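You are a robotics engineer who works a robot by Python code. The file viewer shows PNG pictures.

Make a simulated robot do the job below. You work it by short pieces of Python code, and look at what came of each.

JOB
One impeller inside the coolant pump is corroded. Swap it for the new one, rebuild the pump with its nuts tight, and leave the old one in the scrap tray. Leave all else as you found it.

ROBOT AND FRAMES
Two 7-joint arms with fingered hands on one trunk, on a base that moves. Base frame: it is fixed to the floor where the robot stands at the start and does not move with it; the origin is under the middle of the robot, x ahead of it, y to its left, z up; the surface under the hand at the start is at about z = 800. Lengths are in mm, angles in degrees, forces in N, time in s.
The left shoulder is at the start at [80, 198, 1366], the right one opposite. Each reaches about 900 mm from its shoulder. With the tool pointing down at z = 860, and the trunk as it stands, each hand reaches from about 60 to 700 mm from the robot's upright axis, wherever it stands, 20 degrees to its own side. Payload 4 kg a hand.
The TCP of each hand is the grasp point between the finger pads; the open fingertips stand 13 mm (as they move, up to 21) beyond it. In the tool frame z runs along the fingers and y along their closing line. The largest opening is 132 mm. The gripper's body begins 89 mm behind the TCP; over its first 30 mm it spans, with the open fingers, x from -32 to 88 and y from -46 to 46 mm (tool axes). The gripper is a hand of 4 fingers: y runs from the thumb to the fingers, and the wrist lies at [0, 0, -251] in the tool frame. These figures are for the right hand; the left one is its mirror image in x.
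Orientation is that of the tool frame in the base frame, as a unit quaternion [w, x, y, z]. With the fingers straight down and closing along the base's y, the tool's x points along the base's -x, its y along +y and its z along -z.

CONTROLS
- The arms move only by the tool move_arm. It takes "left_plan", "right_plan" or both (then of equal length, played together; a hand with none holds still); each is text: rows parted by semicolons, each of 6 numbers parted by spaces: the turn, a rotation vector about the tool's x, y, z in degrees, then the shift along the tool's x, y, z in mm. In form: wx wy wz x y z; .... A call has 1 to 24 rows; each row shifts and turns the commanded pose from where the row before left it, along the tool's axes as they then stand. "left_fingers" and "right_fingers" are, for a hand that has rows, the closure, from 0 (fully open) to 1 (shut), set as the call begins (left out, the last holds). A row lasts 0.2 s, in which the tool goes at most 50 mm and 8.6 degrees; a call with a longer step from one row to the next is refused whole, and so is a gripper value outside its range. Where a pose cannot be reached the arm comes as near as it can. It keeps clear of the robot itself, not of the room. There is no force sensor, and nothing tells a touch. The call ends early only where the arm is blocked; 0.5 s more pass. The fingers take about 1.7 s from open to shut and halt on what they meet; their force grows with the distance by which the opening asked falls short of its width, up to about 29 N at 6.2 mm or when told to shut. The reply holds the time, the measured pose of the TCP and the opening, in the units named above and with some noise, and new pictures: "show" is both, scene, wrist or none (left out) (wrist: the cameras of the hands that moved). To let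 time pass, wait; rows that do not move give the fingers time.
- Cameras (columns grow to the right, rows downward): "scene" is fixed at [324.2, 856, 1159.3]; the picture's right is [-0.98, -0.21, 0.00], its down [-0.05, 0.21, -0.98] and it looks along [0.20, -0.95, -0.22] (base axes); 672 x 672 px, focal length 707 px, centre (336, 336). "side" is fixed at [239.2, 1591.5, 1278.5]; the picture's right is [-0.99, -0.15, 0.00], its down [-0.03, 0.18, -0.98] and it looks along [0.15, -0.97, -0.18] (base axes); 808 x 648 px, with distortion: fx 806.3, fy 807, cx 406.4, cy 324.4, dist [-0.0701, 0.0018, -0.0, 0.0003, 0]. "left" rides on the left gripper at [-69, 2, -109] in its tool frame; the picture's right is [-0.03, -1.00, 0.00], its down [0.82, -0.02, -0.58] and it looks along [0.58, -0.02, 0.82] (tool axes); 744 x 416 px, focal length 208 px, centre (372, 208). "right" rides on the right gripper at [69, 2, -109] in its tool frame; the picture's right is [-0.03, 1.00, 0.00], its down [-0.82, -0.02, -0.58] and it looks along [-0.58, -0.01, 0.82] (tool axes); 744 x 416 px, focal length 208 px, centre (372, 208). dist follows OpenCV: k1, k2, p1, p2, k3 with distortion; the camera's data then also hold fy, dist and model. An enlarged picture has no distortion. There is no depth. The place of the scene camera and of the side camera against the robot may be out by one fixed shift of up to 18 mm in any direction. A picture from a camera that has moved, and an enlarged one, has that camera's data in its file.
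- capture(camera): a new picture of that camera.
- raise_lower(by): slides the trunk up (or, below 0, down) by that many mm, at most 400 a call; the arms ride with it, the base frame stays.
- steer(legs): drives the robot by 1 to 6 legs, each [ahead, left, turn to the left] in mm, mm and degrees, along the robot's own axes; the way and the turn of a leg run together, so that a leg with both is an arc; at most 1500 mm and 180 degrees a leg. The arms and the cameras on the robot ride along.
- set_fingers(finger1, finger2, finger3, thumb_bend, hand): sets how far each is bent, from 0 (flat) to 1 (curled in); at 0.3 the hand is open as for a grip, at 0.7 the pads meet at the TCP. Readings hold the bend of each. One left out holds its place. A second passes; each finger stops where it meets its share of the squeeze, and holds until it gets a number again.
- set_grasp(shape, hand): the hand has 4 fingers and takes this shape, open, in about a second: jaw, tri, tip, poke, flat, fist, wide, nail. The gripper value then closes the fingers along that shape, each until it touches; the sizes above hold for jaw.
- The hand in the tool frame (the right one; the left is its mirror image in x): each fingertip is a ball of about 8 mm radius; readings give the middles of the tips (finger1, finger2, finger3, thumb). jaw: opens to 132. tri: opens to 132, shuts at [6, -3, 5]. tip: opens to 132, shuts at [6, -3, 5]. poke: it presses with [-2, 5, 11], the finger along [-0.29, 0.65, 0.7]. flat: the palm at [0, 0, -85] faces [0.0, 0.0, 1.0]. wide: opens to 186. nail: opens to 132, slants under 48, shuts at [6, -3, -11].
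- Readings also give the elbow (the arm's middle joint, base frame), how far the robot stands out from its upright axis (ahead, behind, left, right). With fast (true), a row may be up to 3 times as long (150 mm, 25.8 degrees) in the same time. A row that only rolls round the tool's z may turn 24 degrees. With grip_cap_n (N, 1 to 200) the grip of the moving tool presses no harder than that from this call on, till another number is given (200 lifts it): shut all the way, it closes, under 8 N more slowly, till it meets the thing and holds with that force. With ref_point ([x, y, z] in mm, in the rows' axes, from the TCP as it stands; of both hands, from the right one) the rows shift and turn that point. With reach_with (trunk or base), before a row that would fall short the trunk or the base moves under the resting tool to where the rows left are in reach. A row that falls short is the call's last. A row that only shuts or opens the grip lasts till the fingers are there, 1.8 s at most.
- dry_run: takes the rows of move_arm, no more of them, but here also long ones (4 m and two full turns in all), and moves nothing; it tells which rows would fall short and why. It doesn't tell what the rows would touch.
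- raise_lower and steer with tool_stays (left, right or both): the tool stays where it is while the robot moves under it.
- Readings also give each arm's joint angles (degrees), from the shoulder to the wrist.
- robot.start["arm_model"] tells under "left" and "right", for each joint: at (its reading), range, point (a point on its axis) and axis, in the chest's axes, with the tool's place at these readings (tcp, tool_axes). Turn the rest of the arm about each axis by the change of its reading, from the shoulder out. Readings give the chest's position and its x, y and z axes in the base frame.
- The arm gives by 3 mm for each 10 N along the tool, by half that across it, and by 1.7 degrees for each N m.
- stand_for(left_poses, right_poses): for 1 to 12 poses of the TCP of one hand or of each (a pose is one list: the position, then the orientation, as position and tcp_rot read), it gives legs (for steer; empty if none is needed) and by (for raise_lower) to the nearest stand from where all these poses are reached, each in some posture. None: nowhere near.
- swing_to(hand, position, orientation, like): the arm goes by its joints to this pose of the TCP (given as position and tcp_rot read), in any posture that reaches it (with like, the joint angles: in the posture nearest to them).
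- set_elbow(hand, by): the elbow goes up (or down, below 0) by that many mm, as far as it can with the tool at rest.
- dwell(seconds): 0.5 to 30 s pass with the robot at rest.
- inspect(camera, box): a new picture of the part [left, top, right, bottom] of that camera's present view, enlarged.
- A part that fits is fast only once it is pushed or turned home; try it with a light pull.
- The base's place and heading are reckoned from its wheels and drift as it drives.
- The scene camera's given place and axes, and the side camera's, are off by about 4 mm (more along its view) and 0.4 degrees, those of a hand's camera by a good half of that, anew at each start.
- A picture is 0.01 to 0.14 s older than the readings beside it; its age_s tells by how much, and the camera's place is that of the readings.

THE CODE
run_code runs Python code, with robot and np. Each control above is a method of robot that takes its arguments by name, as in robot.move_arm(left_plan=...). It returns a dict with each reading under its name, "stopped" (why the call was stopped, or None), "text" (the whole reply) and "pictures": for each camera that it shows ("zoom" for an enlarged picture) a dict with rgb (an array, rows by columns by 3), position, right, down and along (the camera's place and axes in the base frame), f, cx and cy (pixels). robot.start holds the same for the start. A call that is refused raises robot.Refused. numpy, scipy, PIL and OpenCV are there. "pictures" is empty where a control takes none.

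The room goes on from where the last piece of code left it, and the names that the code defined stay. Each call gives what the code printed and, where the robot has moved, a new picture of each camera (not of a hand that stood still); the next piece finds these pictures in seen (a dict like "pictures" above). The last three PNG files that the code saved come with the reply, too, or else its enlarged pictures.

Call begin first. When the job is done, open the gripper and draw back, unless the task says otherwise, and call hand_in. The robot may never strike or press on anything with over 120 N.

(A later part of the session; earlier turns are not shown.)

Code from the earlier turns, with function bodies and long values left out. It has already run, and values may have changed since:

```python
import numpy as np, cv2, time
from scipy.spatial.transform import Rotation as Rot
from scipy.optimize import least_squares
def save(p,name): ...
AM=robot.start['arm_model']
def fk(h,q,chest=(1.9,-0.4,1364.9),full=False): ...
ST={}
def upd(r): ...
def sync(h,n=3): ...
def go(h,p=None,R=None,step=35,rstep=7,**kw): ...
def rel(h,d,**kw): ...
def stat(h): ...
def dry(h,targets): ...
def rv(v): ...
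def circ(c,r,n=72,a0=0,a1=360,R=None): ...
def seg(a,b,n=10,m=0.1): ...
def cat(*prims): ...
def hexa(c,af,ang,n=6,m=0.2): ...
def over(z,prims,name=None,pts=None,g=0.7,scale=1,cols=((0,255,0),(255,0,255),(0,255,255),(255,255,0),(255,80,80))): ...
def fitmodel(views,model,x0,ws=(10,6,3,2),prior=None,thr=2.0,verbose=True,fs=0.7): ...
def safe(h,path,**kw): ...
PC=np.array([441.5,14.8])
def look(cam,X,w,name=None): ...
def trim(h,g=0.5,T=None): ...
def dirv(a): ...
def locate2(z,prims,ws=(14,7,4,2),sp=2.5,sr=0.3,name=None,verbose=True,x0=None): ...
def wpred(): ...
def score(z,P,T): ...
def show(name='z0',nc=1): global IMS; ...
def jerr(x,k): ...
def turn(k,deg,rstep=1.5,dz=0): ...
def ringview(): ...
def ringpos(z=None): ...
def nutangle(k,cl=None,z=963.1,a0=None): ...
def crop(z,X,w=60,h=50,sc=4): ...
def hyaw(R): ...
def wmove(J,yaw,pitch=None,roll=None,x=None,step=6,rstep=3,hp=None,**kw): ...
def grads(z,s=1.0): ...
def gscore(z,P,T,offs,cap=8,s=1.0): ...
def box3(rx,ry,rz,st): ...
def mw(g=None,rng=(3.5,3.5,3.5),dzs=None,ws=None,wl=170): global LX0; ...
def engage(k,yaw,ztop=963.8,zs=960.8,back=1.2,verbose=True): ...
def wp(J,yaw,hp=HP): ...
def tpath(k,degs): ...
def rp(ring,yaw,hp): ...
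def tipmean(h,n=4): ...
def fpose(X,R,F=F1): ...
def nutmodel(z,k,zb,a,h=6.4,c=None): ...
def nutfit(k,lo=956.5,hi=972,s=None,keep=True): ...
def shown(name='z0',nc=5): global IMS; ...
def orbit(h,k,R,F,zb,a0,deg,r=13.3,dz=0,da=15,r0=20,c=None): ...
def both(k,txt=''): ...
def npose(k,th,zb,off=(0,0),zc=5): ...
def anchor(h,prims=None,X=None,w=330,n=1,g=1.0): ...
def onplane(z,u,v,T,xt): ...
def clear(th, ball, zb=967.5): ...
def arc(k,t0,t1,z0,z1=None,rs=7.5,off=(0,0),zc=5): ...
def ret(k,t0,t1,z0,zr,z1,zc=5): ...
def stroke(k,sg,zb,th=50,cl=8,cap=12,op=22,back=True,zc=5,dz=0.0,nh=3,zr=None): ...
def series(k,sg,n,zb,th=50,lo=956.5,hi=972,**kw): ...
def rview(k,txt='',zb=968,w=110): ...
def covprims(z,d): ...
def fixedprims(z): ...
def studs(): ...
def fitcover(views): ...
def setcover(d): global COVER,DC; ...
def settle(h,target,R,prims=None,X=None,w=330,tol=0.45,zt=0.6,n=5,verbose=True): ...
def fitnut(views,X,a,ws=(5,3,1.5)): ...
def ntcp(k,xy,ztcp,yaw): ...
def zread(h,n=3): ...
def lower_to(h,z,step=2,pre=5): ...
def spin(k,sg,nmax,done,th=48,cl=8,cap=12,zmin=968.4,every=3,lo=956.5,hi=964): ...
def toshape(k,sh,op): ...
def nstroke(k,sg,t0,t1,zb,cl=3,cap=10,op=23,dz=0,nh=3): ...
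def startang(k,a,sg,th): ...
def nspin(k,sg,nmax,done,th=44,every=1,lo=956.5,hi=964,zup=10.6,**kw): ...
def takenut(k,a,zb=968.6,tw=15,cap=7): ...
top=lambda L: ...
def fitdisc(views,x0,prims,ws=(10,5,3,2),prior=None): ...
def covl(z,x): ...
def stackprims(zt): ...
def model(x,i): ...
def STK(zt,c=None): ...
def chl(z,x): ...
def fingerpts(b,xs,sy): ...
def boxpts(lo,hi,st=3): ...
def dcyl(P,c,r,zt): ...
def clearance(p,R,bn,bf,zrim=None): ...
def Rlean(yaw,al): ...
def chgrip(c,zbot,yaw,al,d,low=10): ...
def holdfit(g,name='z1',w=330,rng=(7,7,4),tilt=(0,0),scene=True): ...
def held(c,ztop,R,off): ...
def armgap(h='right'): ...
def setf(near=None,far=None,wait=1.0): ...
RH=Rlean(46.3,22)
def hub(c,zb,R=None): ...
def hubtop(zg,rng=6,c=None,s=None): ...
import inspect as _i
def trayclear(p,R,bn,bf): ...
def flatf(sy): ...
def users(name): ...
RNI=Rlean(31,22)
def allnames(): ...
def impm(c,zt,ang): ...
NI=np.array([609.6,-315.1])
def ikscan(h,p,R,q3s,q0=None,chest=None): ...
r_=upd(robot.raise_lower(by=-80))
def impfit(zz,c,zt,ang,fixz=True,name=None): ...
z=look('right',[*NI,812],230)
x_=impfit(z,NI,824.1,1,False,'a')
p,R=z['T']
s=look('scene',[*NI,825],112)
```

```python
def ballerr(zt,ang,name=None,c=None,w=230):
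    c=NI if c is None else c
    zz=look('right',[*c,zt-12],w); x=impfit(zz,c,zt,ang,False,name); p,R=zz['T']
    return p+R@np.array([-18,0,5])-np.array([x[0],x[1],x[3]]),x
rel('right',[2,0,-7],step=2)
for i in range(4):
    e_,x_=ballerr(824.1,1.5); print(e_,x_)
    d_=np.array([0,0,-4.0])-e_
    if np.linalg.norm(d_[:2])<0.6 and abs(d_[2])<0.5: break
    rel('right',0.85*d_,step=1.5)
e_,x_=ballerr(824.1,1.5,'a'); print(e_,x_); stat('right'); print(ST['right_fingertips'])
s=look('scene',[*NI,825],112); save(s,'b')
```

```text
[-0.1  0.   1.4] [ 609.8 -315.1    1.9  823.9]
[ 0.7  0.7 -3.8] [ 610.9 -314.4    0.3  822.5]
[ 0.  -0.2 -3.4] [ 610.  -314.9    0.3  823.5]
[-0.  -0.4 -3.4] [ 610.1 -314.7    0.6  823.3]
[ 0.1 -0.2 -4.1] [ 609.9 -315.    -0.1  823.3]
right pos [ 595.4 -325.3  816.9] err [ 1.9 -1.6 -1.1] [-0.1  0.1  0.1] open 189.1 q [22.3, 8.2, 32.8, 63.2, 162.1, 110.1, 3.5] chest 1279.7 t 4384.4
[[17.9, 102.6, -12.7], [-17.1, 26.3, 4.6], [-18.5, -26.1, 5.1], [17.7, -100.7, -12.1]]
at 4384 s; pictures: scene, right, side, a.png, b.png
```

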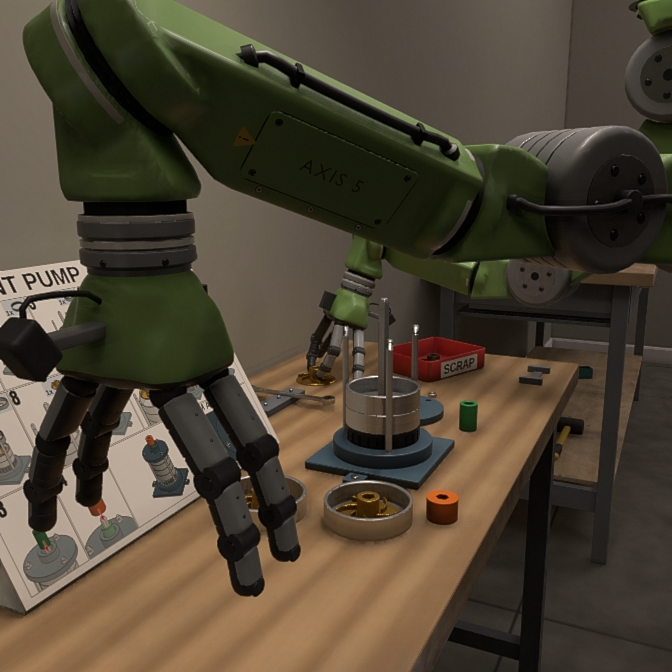

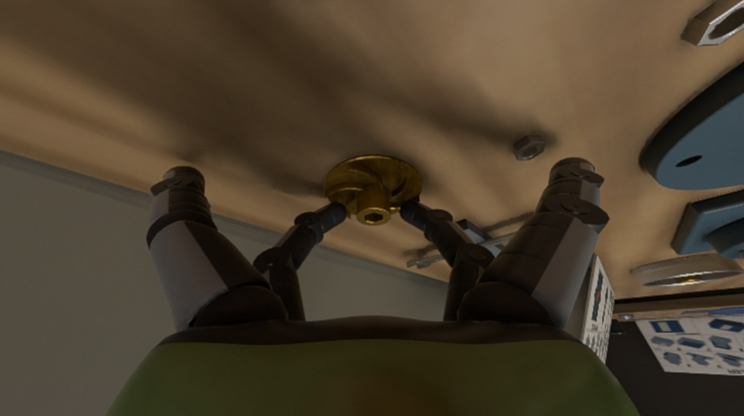

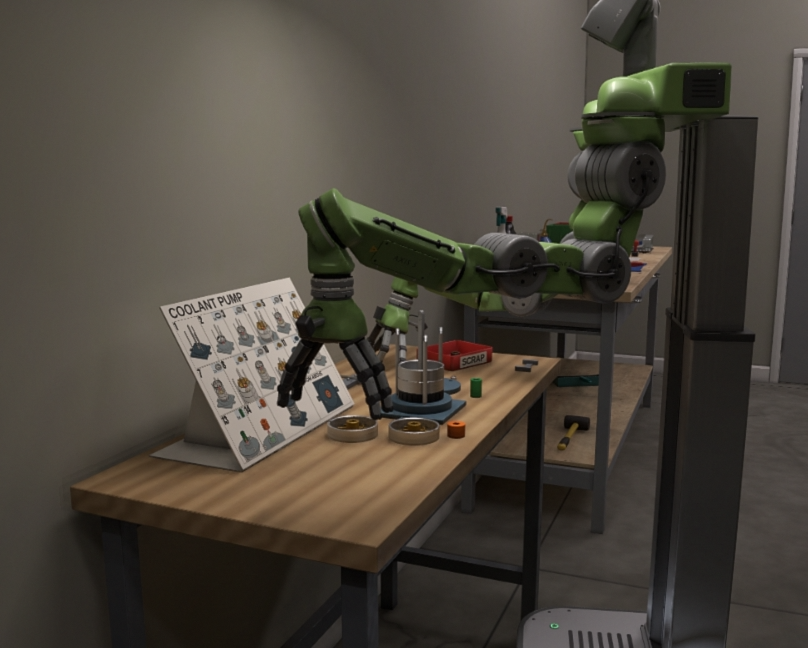

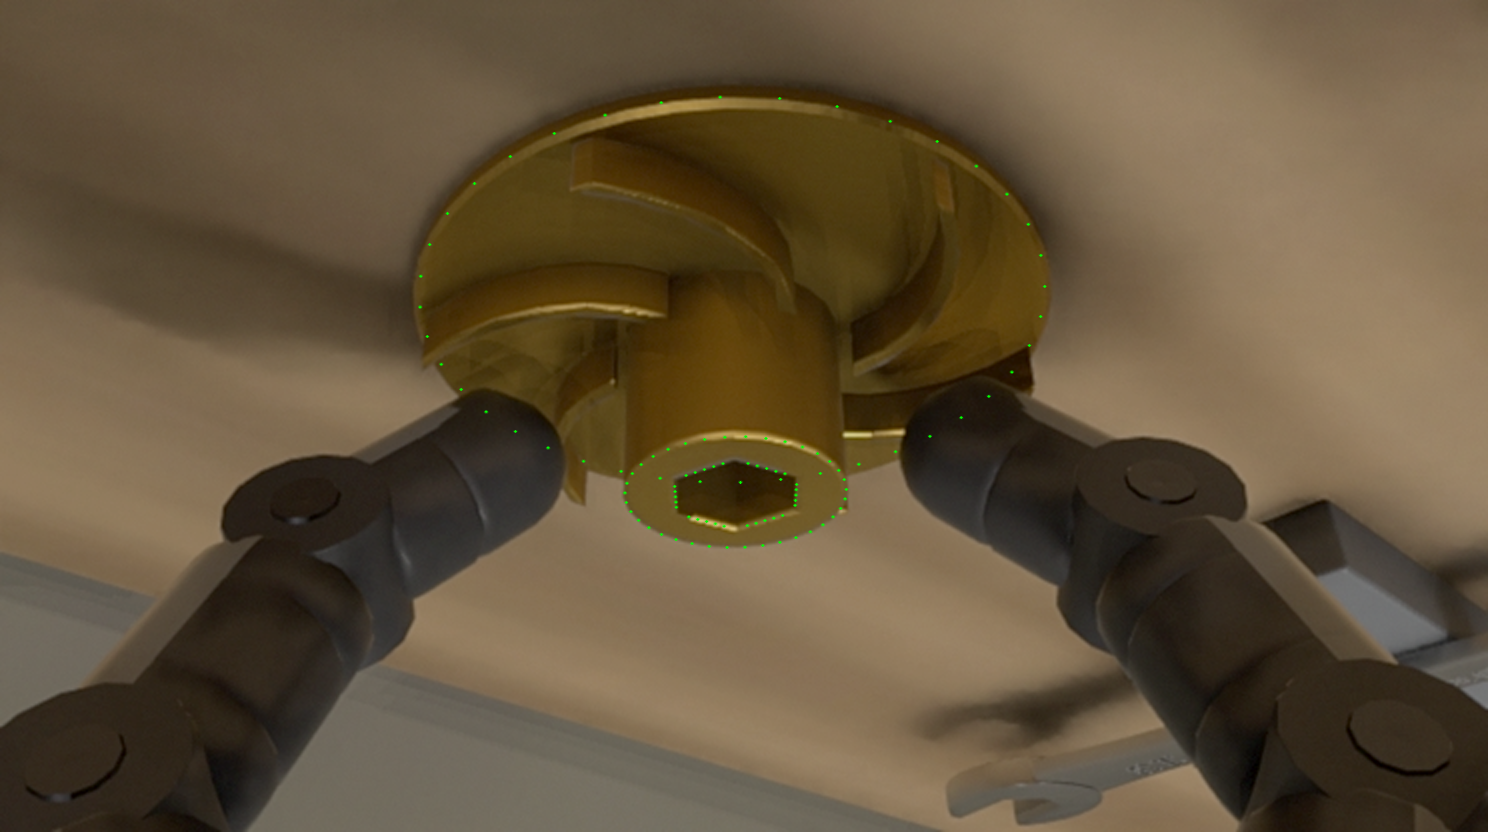

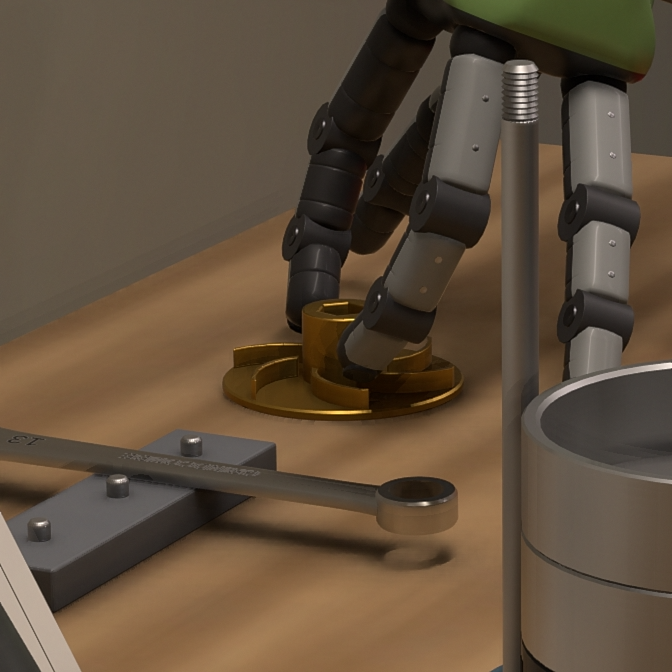

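```python
print(setf(far=0.64,wait=0)); print(setf(far=0.75,wait=1.0))
e_,x_=ballerr(824.1,1.0); print(e_,x_)
rel('right',[0,0,12],step=2); rel('right',[0,0,28],step=6); robot.dwell(seconds=0.5)
def impfit6(zz,x0,name=None):
    def mdl(x):
        P,T=cat(circ([0,0,0],11.75,36),hexa([0,0,0],12.8,x[2],5),circ([0,0,-22.5],35.4,40,*(DA if 'DA' in globals() else (0,360))))
        Q=rv([x[4],x[5],0]); return P@Q.T+[x[0],x[1],x[3]],T@Q.T
    x=fitmodel([zz],lambda x,i:(zz,*mdl(x)),np.array(x0,float),ws=(14,8,4,2),prior=lambda x:np.array([x[4]*0.1,x[5]*0.1]),verbose=False)
    if name: over(zz,[mdl(x)],name,scale=2)
    return x
z=look('right',[*NI,852],230); p,R=z['T']; b_=p+R@np.array([-18,0,5]); x_=impfit6(z,[b_[0],b_[1],1,b_[2]+4,0,0],'a'); print(x_, 'off',R.T@(x_[[0,1,3]]-p))
s=look('scene',[*NI,850],112); over(s,[impm(x_[:2],x_[3],1),circ([*x_[:2],x_[3]-22.5],35.4,48)],'b'); print(ST['right_fingertips'])
```

```text
[[17.9, 102.6, -12.7], [-17.8, 19.1, 5.9], [-17.5, -19.1, 4.8], [18.2, -101.9, -12.5]]
[[17.9, 102.6, -12.7], [-17.3, 18.1, 5.9], [-16.8, -16.4, 5.0], [18.1, -98.3, -10.0]]
[ 0.  -0.2 -4. ] [ 610.  -315.     1.   823.2]
[ 607.6 -317.7    5.   864.1    0.5   -1.6] off [-17.5   0.2  -0.5]
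[[17.9, 102.6, -12.7], [-17.3, 18.1, 5.9], [-16.8, -16.4, 5.0], [18.1, -98.3, -10.0]]
at 4391 s; pictures: scene, right, side, a.png, b.png
```

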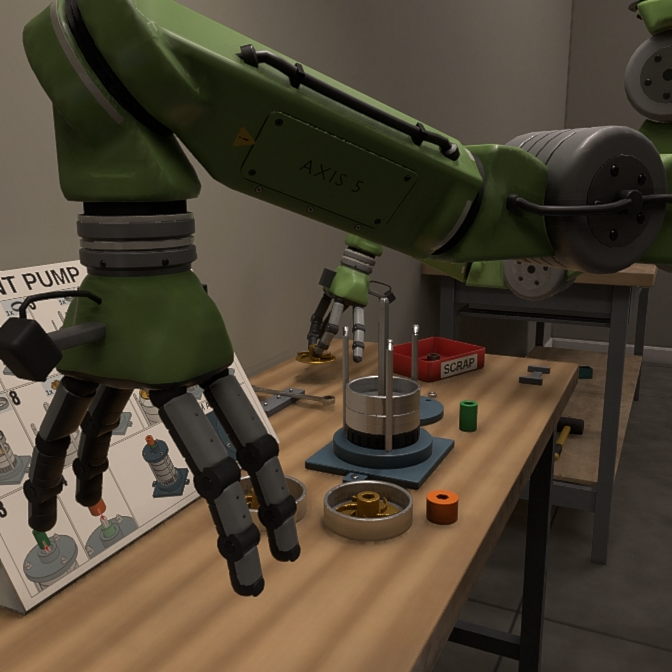

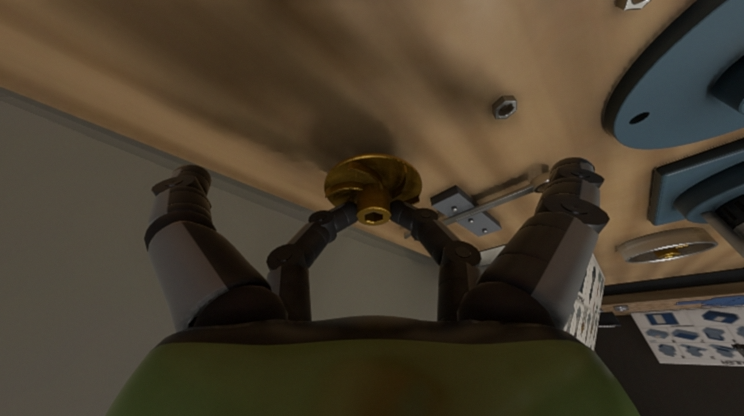

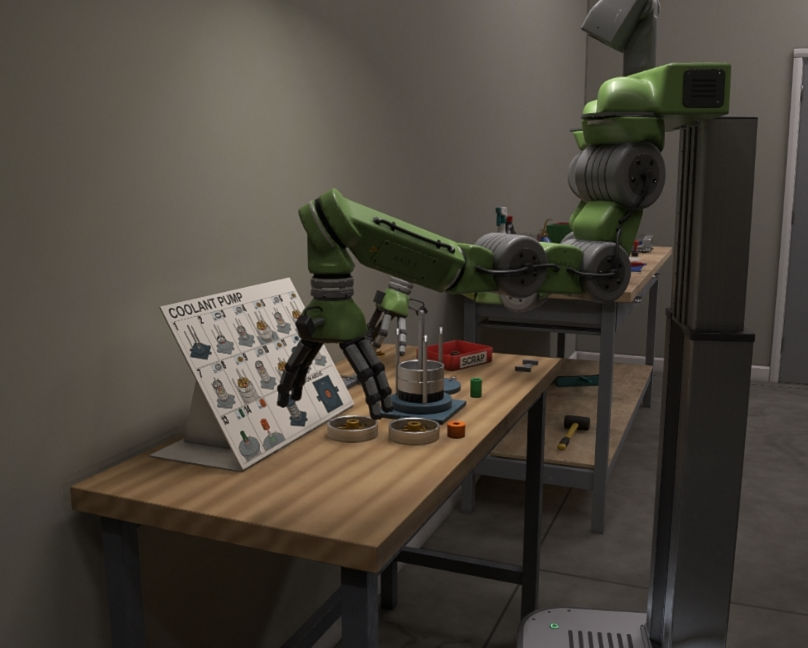

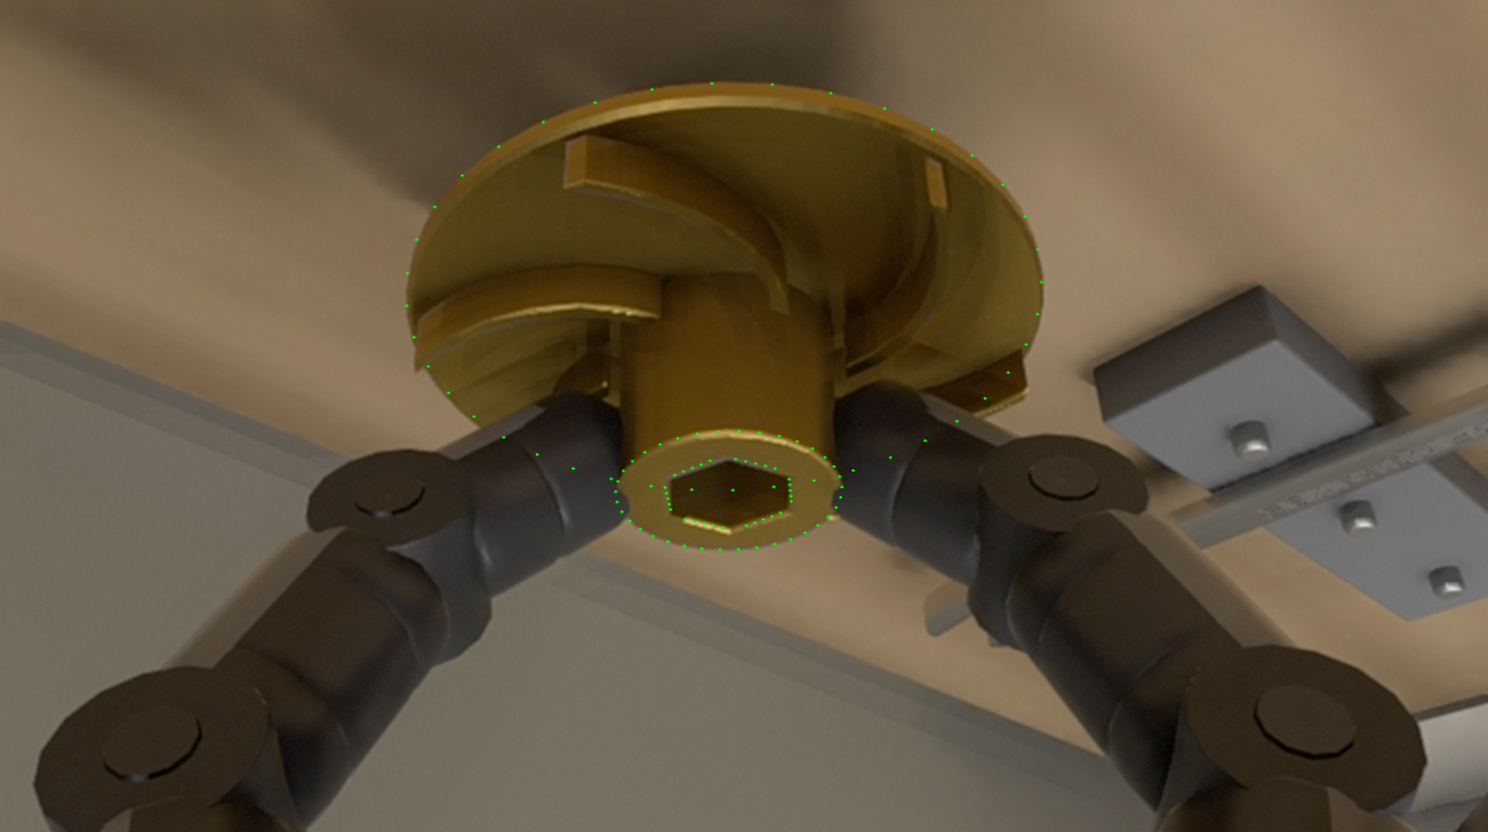

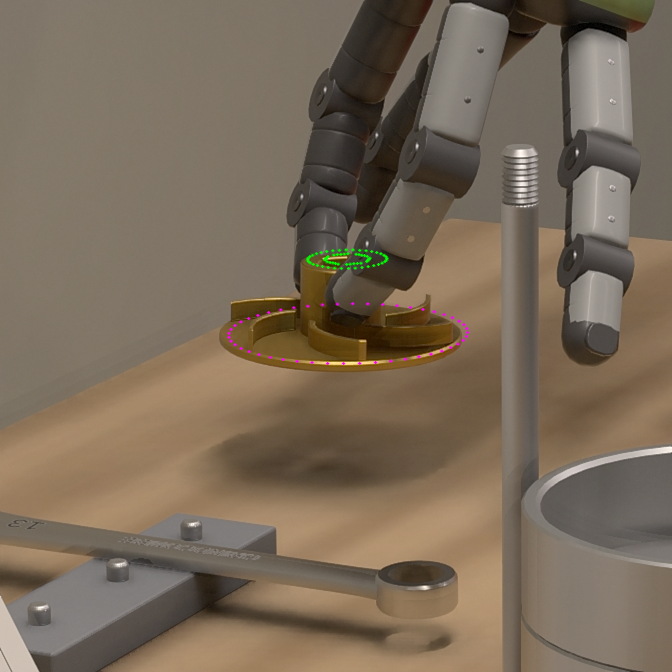

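```python
go('right',*hub(NI,965,RNI),step=15)
r_=upd(robot.raise_lower(by=83)); print(r_['stopped']); sync('right'); sync('left'); stat('right')
path=[hub(NI,1050,RNI),hub((470,-130),1055,Rlean(40,22)),hub(PC,1055,RH)]
print(dry('right',path+[hub(PC,897,RH)]))
safe('right',path,step=18,rstep=3); sync('right'); stat('right')
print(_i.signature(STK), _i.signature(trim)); print(clearance(*hub(PC,897.5,RH),101,17,896.25))
z=look('right',[*PC,990],330); c_,x_=locate2(z,STK(896.25),name='a'); print(x_)
s=look('scene',[*PC,1020],112); save(s,'b')
```

```text
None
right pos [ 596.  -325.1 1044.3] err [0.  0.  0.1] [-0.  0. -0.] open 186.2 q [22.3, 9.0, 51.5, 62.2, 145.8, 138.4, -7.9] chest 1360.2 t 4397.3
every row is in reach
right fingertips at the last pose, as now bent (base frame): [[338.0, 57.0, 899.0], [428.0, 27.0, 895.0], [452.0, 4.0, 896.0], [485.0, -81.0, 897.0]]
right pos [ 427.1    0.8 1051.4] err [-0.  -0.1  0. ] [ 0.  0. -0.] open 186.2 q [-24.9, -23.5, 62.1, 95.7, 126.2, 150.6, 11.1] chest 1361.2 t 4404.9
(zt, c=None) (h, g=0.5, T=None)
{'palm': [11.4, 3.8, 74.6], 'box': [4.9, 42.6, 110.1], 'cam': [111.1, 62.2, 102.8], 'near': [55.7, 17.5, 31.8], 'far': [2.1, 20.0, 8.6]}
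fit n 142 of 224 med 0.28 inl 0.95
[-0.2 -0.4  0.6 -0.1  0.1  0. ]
at 4405 s; pictures: scene, right, left, side, a.png, b.png
```

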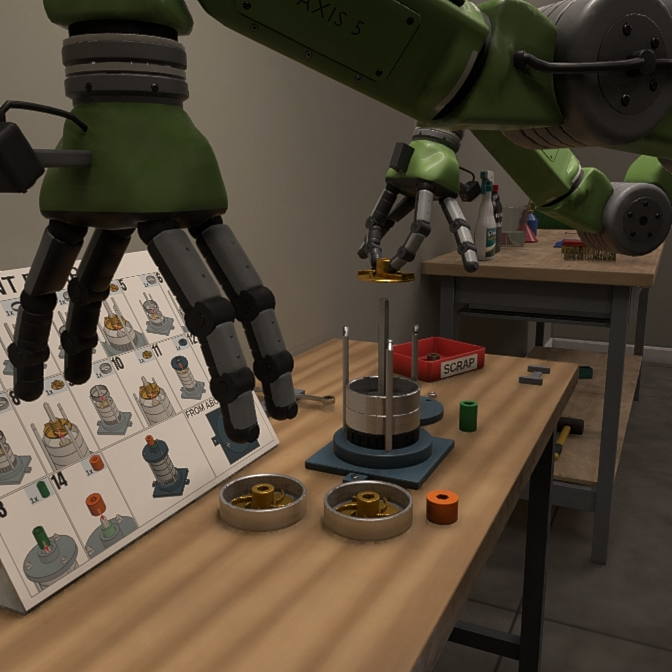

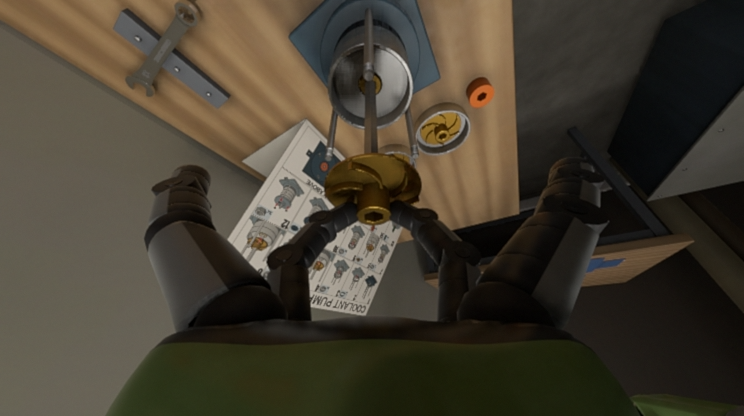

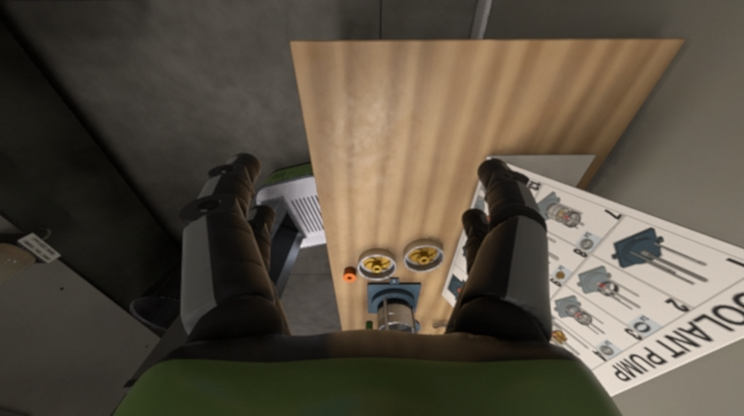

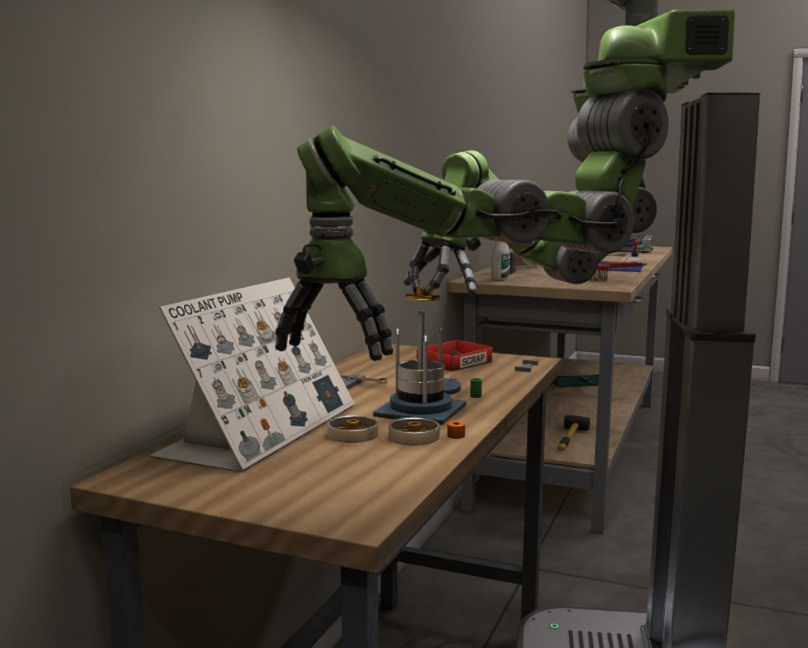

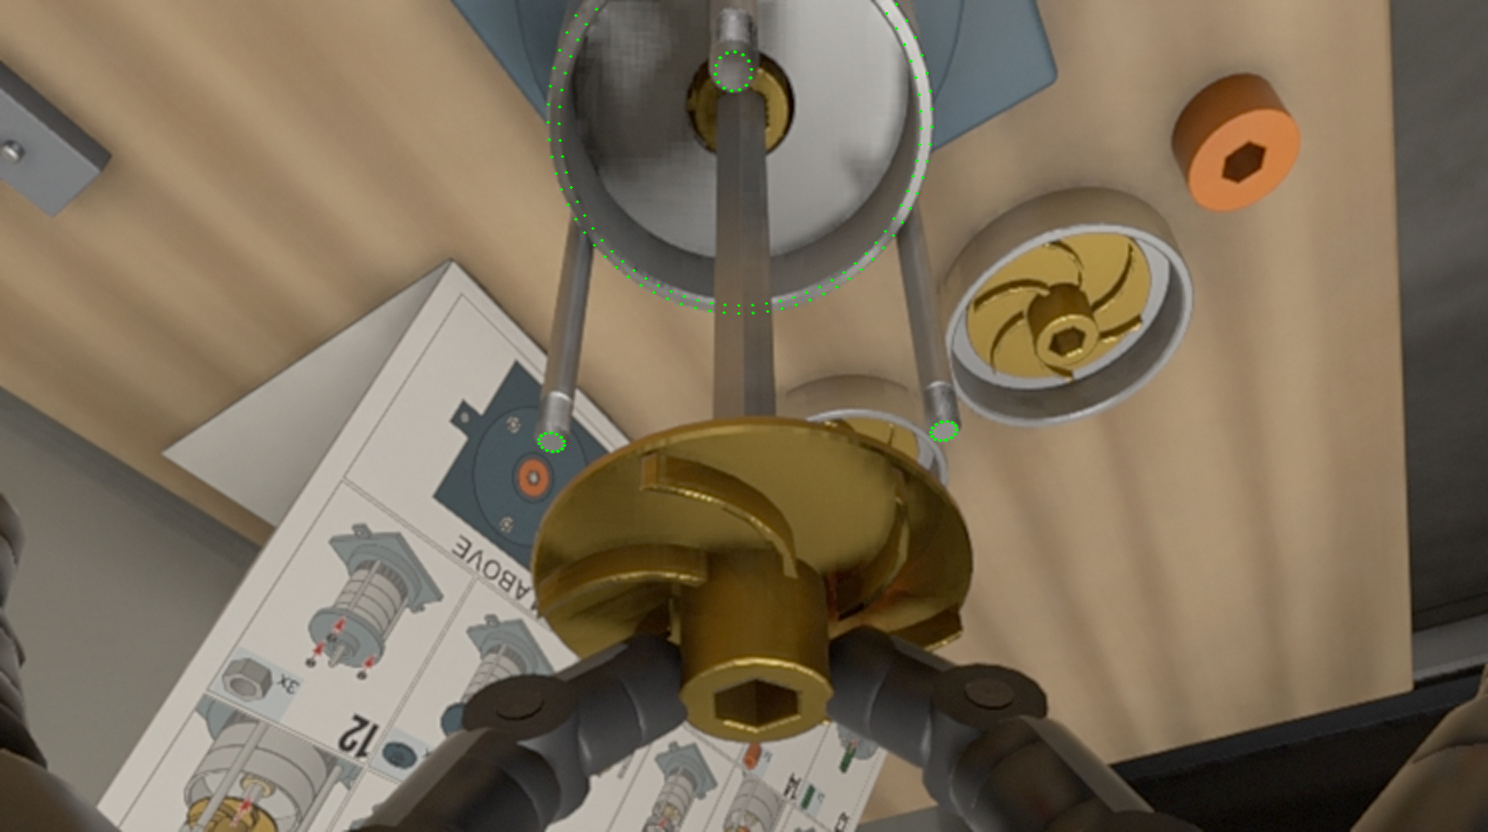

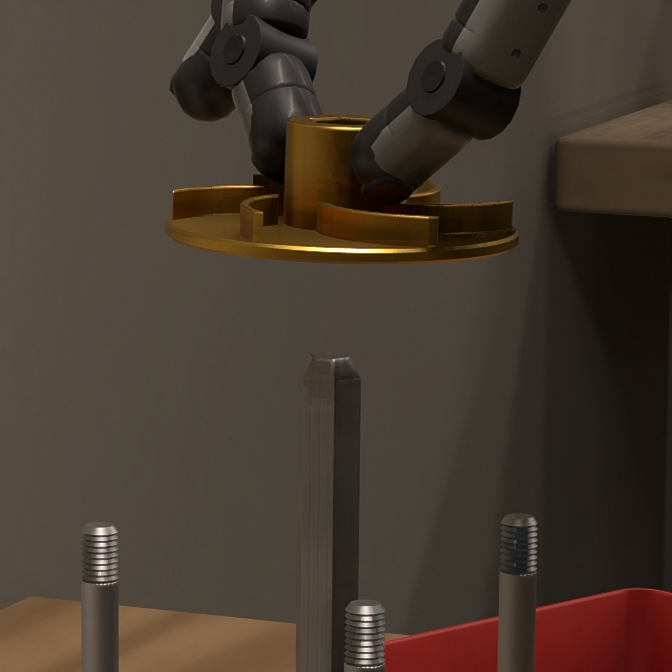

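```python
def impjoint(cz,ss,x0,name=None):
    def mdl(x,i):
        cam=[cz,ss][i]; v_=cam['position'][:2]-x[:2]; a=np.degrees(np.arctan2(v_[1],v_[0]))
        if i==0: P,T=cat(circ([0,0,0],11.75,14,a-60,a+60),circ([0,0,0],11.75,14,a+120,a+240),hexa([0,0,0],12.8,x[2],5),circ([0,0,-23.7],35.4,30,a-80,a+80))
        else: P,T=cat(circ([0,0,-23.7],35.3,30,a-85,a+85),circ([0,0,0],11.75,10,a-90,a-10),seg([*(11.8*dirv(a-90)[:2]),-2],[*(11.8*dirv(a-90)[:2]),-14],10))
        Q=rv([x[4],x[5],0]); return cam,P@Q.T+[x[0],x[1],x[3]],T@Q.T
    x=fitmodel([cz,ss],mdl,np.array(x0,float),ws=(8,5,3,2),prior=lambda x:np.array([x[4]*0.1,x[5]*0.1]),verbose=False)
    if name: over(cz,[mdl(x,0)[1:]],'a',scale=2); over(ss,[mdl(x,1)[1:]],'b',scale=2)
    return x
PS=STK(896.25)
def sett(zb,R=None,prims=None,X=None,**kw):
    t_,R_=hub(PC,zb,R); go('right',t_,R_,step=4); return settle('right',t_,R_,PS if prims is None else prims,[*PC,min(zb-30,985)] if X is None else X,330,**kw)
c_=sett(1036)
p,R=c_['T']; b_=p+R@np.array([-18,0,5]); print('ball',b_, np.degrees(Rot.from_matrix(R@RH.T).as_rotvec()))
s=look('scene',[*PC,1015],112)
x_=impjoint(c_,s,[b_[0],b_[1],16.3,b_[2]+4,0,0],'a'); print(x_, 'bottom',x_[[0,1,3]]+rv([x_[4],x_[5],0])@np.array([0,0,-24]))
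```

```text
e [ 0.5 -0.3  0.3]  e [0.9 0.5 0.6]  e [-0.6 -0.1 -0.7]  e [0.8 0.1 0.2]  e [-1.   0.6  0.1]  e [-0.2 -0.5  0. ]
ball [ 441.3   14.3 1035.9] [-0.4  0.  -0. ]
[ 440.9   14.2   17.8 1039.4    0.7   -1.8] bottom [ 441.6   14.5 1015.4]
at 4409 s; pictures: scene, right, side, a.png, b.png
```

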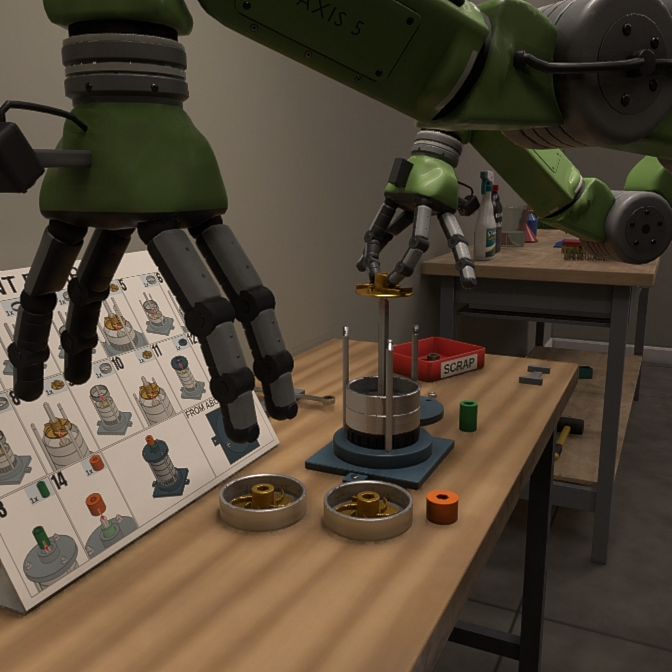

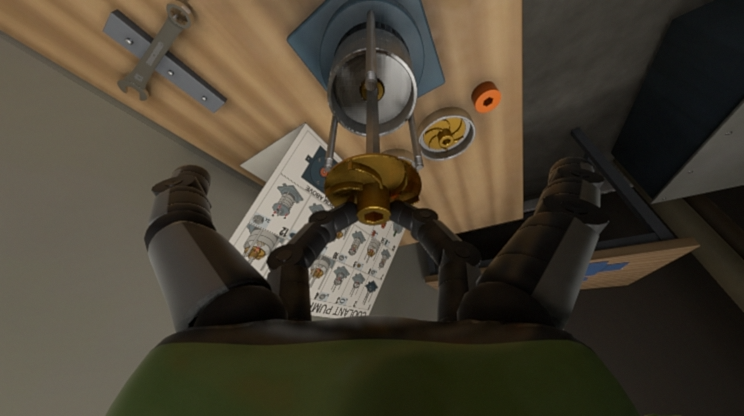

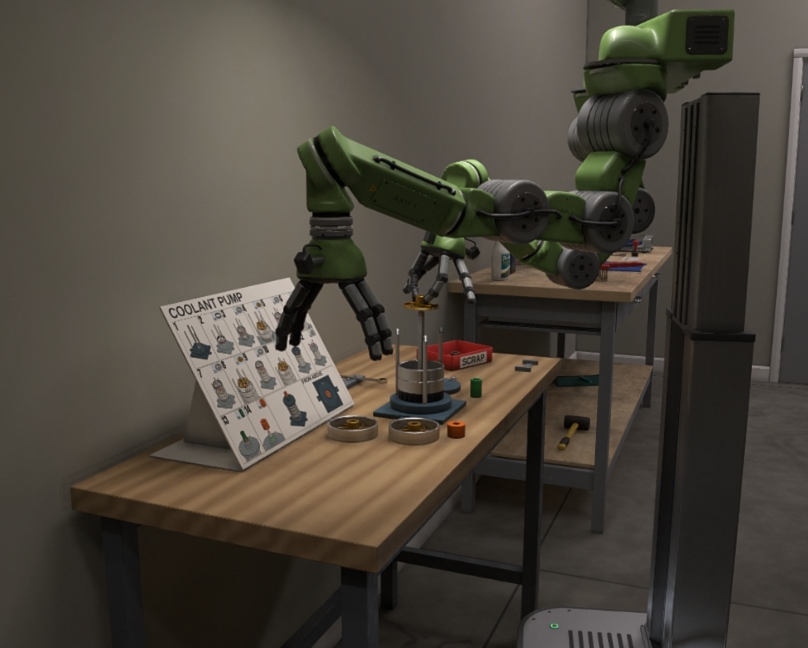

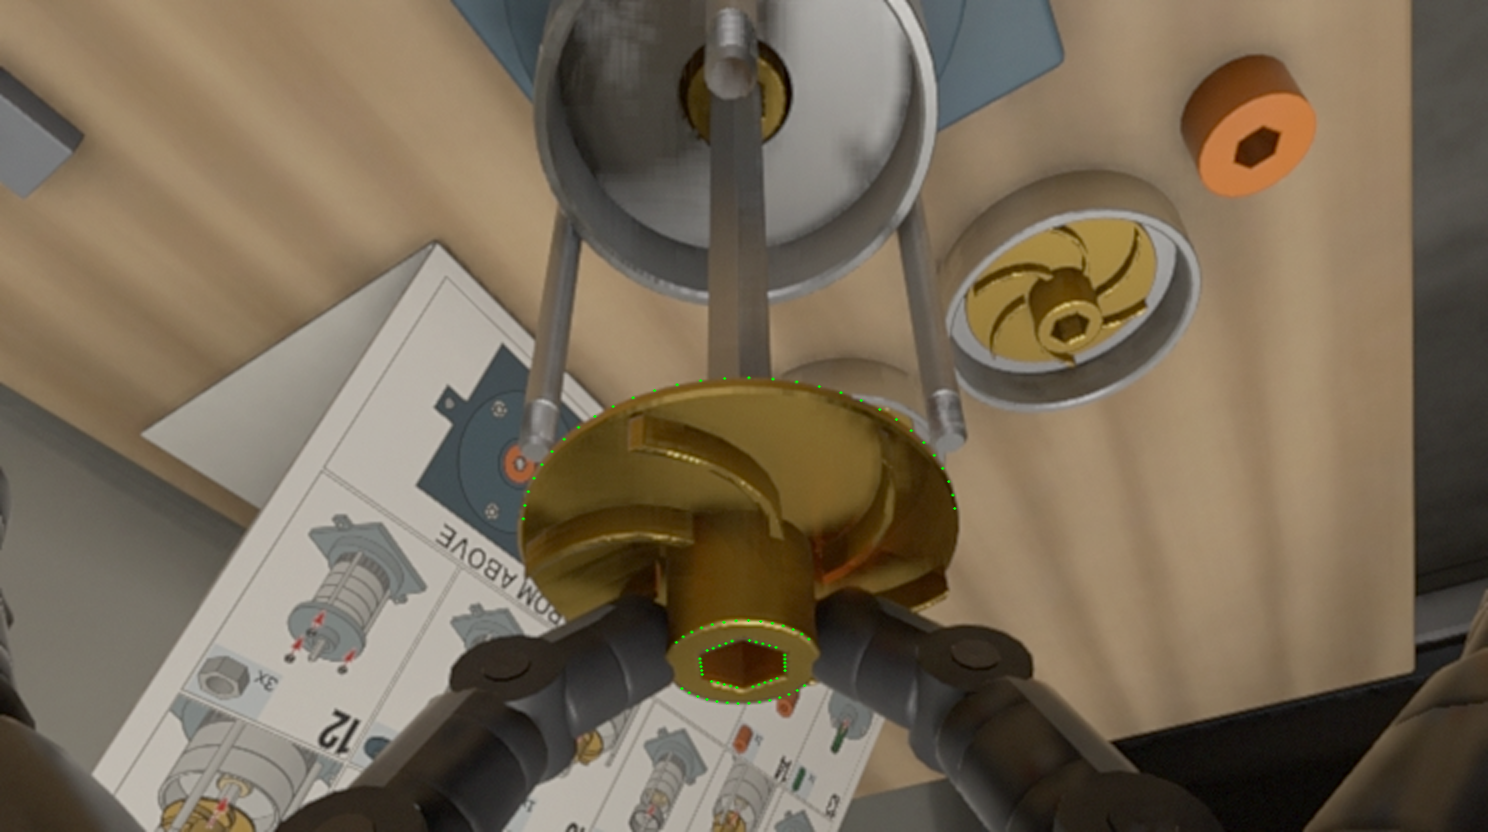

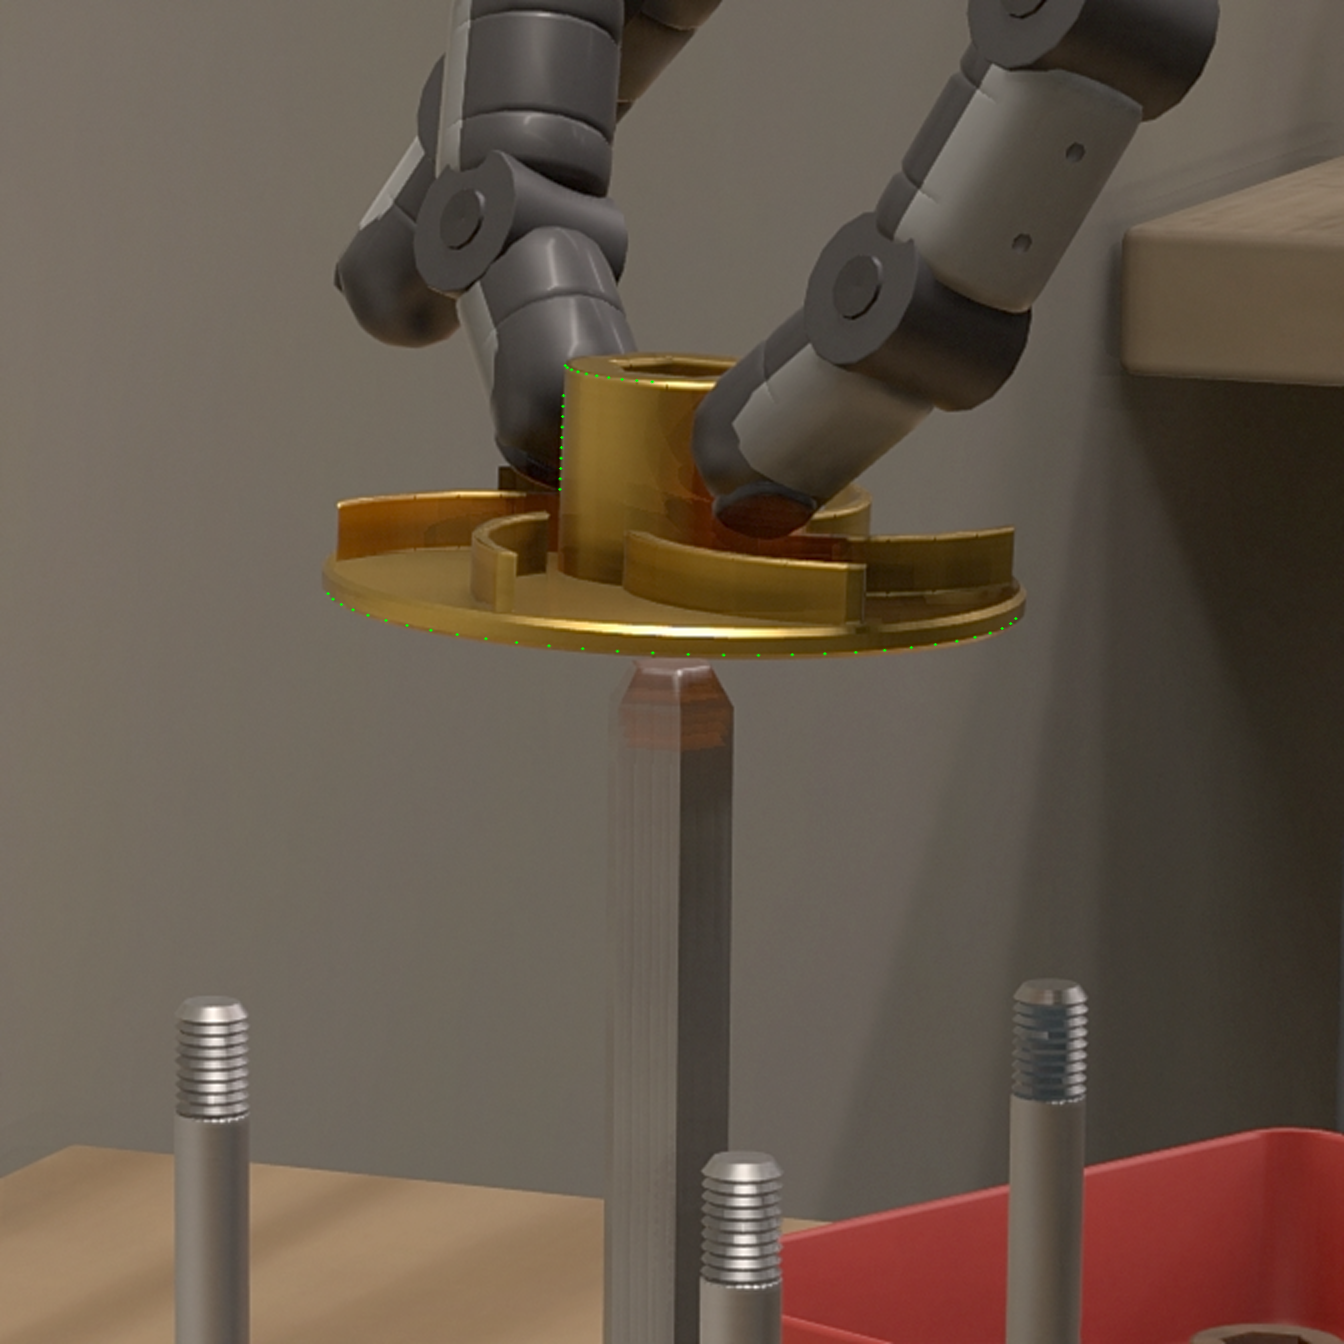

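```python
def inhand(cz,name=None):
    p,R=cz['T']; b=p+R@np.array([-18,0,5]); ss=look('scene',[*PC,b[2]-10],112)
    x=impjoint(cz,ss,[b[0],b[1],16.5,b[2]+3.6,0.5,-1.2],name); return b,x
rel('right',[0,0,0.01])
for zb in (1031,1027,1023,1018,1010):
    t_,R_=hub(PC,zb); go('right',t_,R_,step=1.5)
    c_,e_=anchor('right',PS,[*PC,985],330,g=0.5); b_,x_=inhand(c_,'a' if zb==1010 else None)
    print(zb,'ball',b_,'imp',x_,'dz',round(x_[3]-b_[2],1))
    if x_[3]-b_[2]>5.2 or np.abs(x_[4:]).max()>4.5 or b_[2]-zb>2: inhand(c_,'a'); print('STOP'); break
```

```text
1031 ball [ 441.4   15.5 1030.5] imp [ 440.7   15.3   15.9 1034.3    0.5   -1.2] dz 3.8
1027 ball [ 442.2   14.6 1027.1] imp [ 441.9   14.6   17.5 1030.4    1.1   -1.4] dz 3.3
1023 ball [ 440.7   14.9 1023.6] imp [ 440.4   14.9   17.2 1026.9    0.8   -1.8] dz 3.3
1018 ball [ 441.8   15.3 1018.6] imp [ 441.5   15.1   15.8 1022.2   -0.2   -0.8] dz 3.6
1010 ball [ 441.5   14.3 1009.9] imp [ 441.4   14.2   15.  1013.2    1.6   -1.5] dz 3.3
at 4415 s; pictures: scene, right, side, a.png, b.png
```

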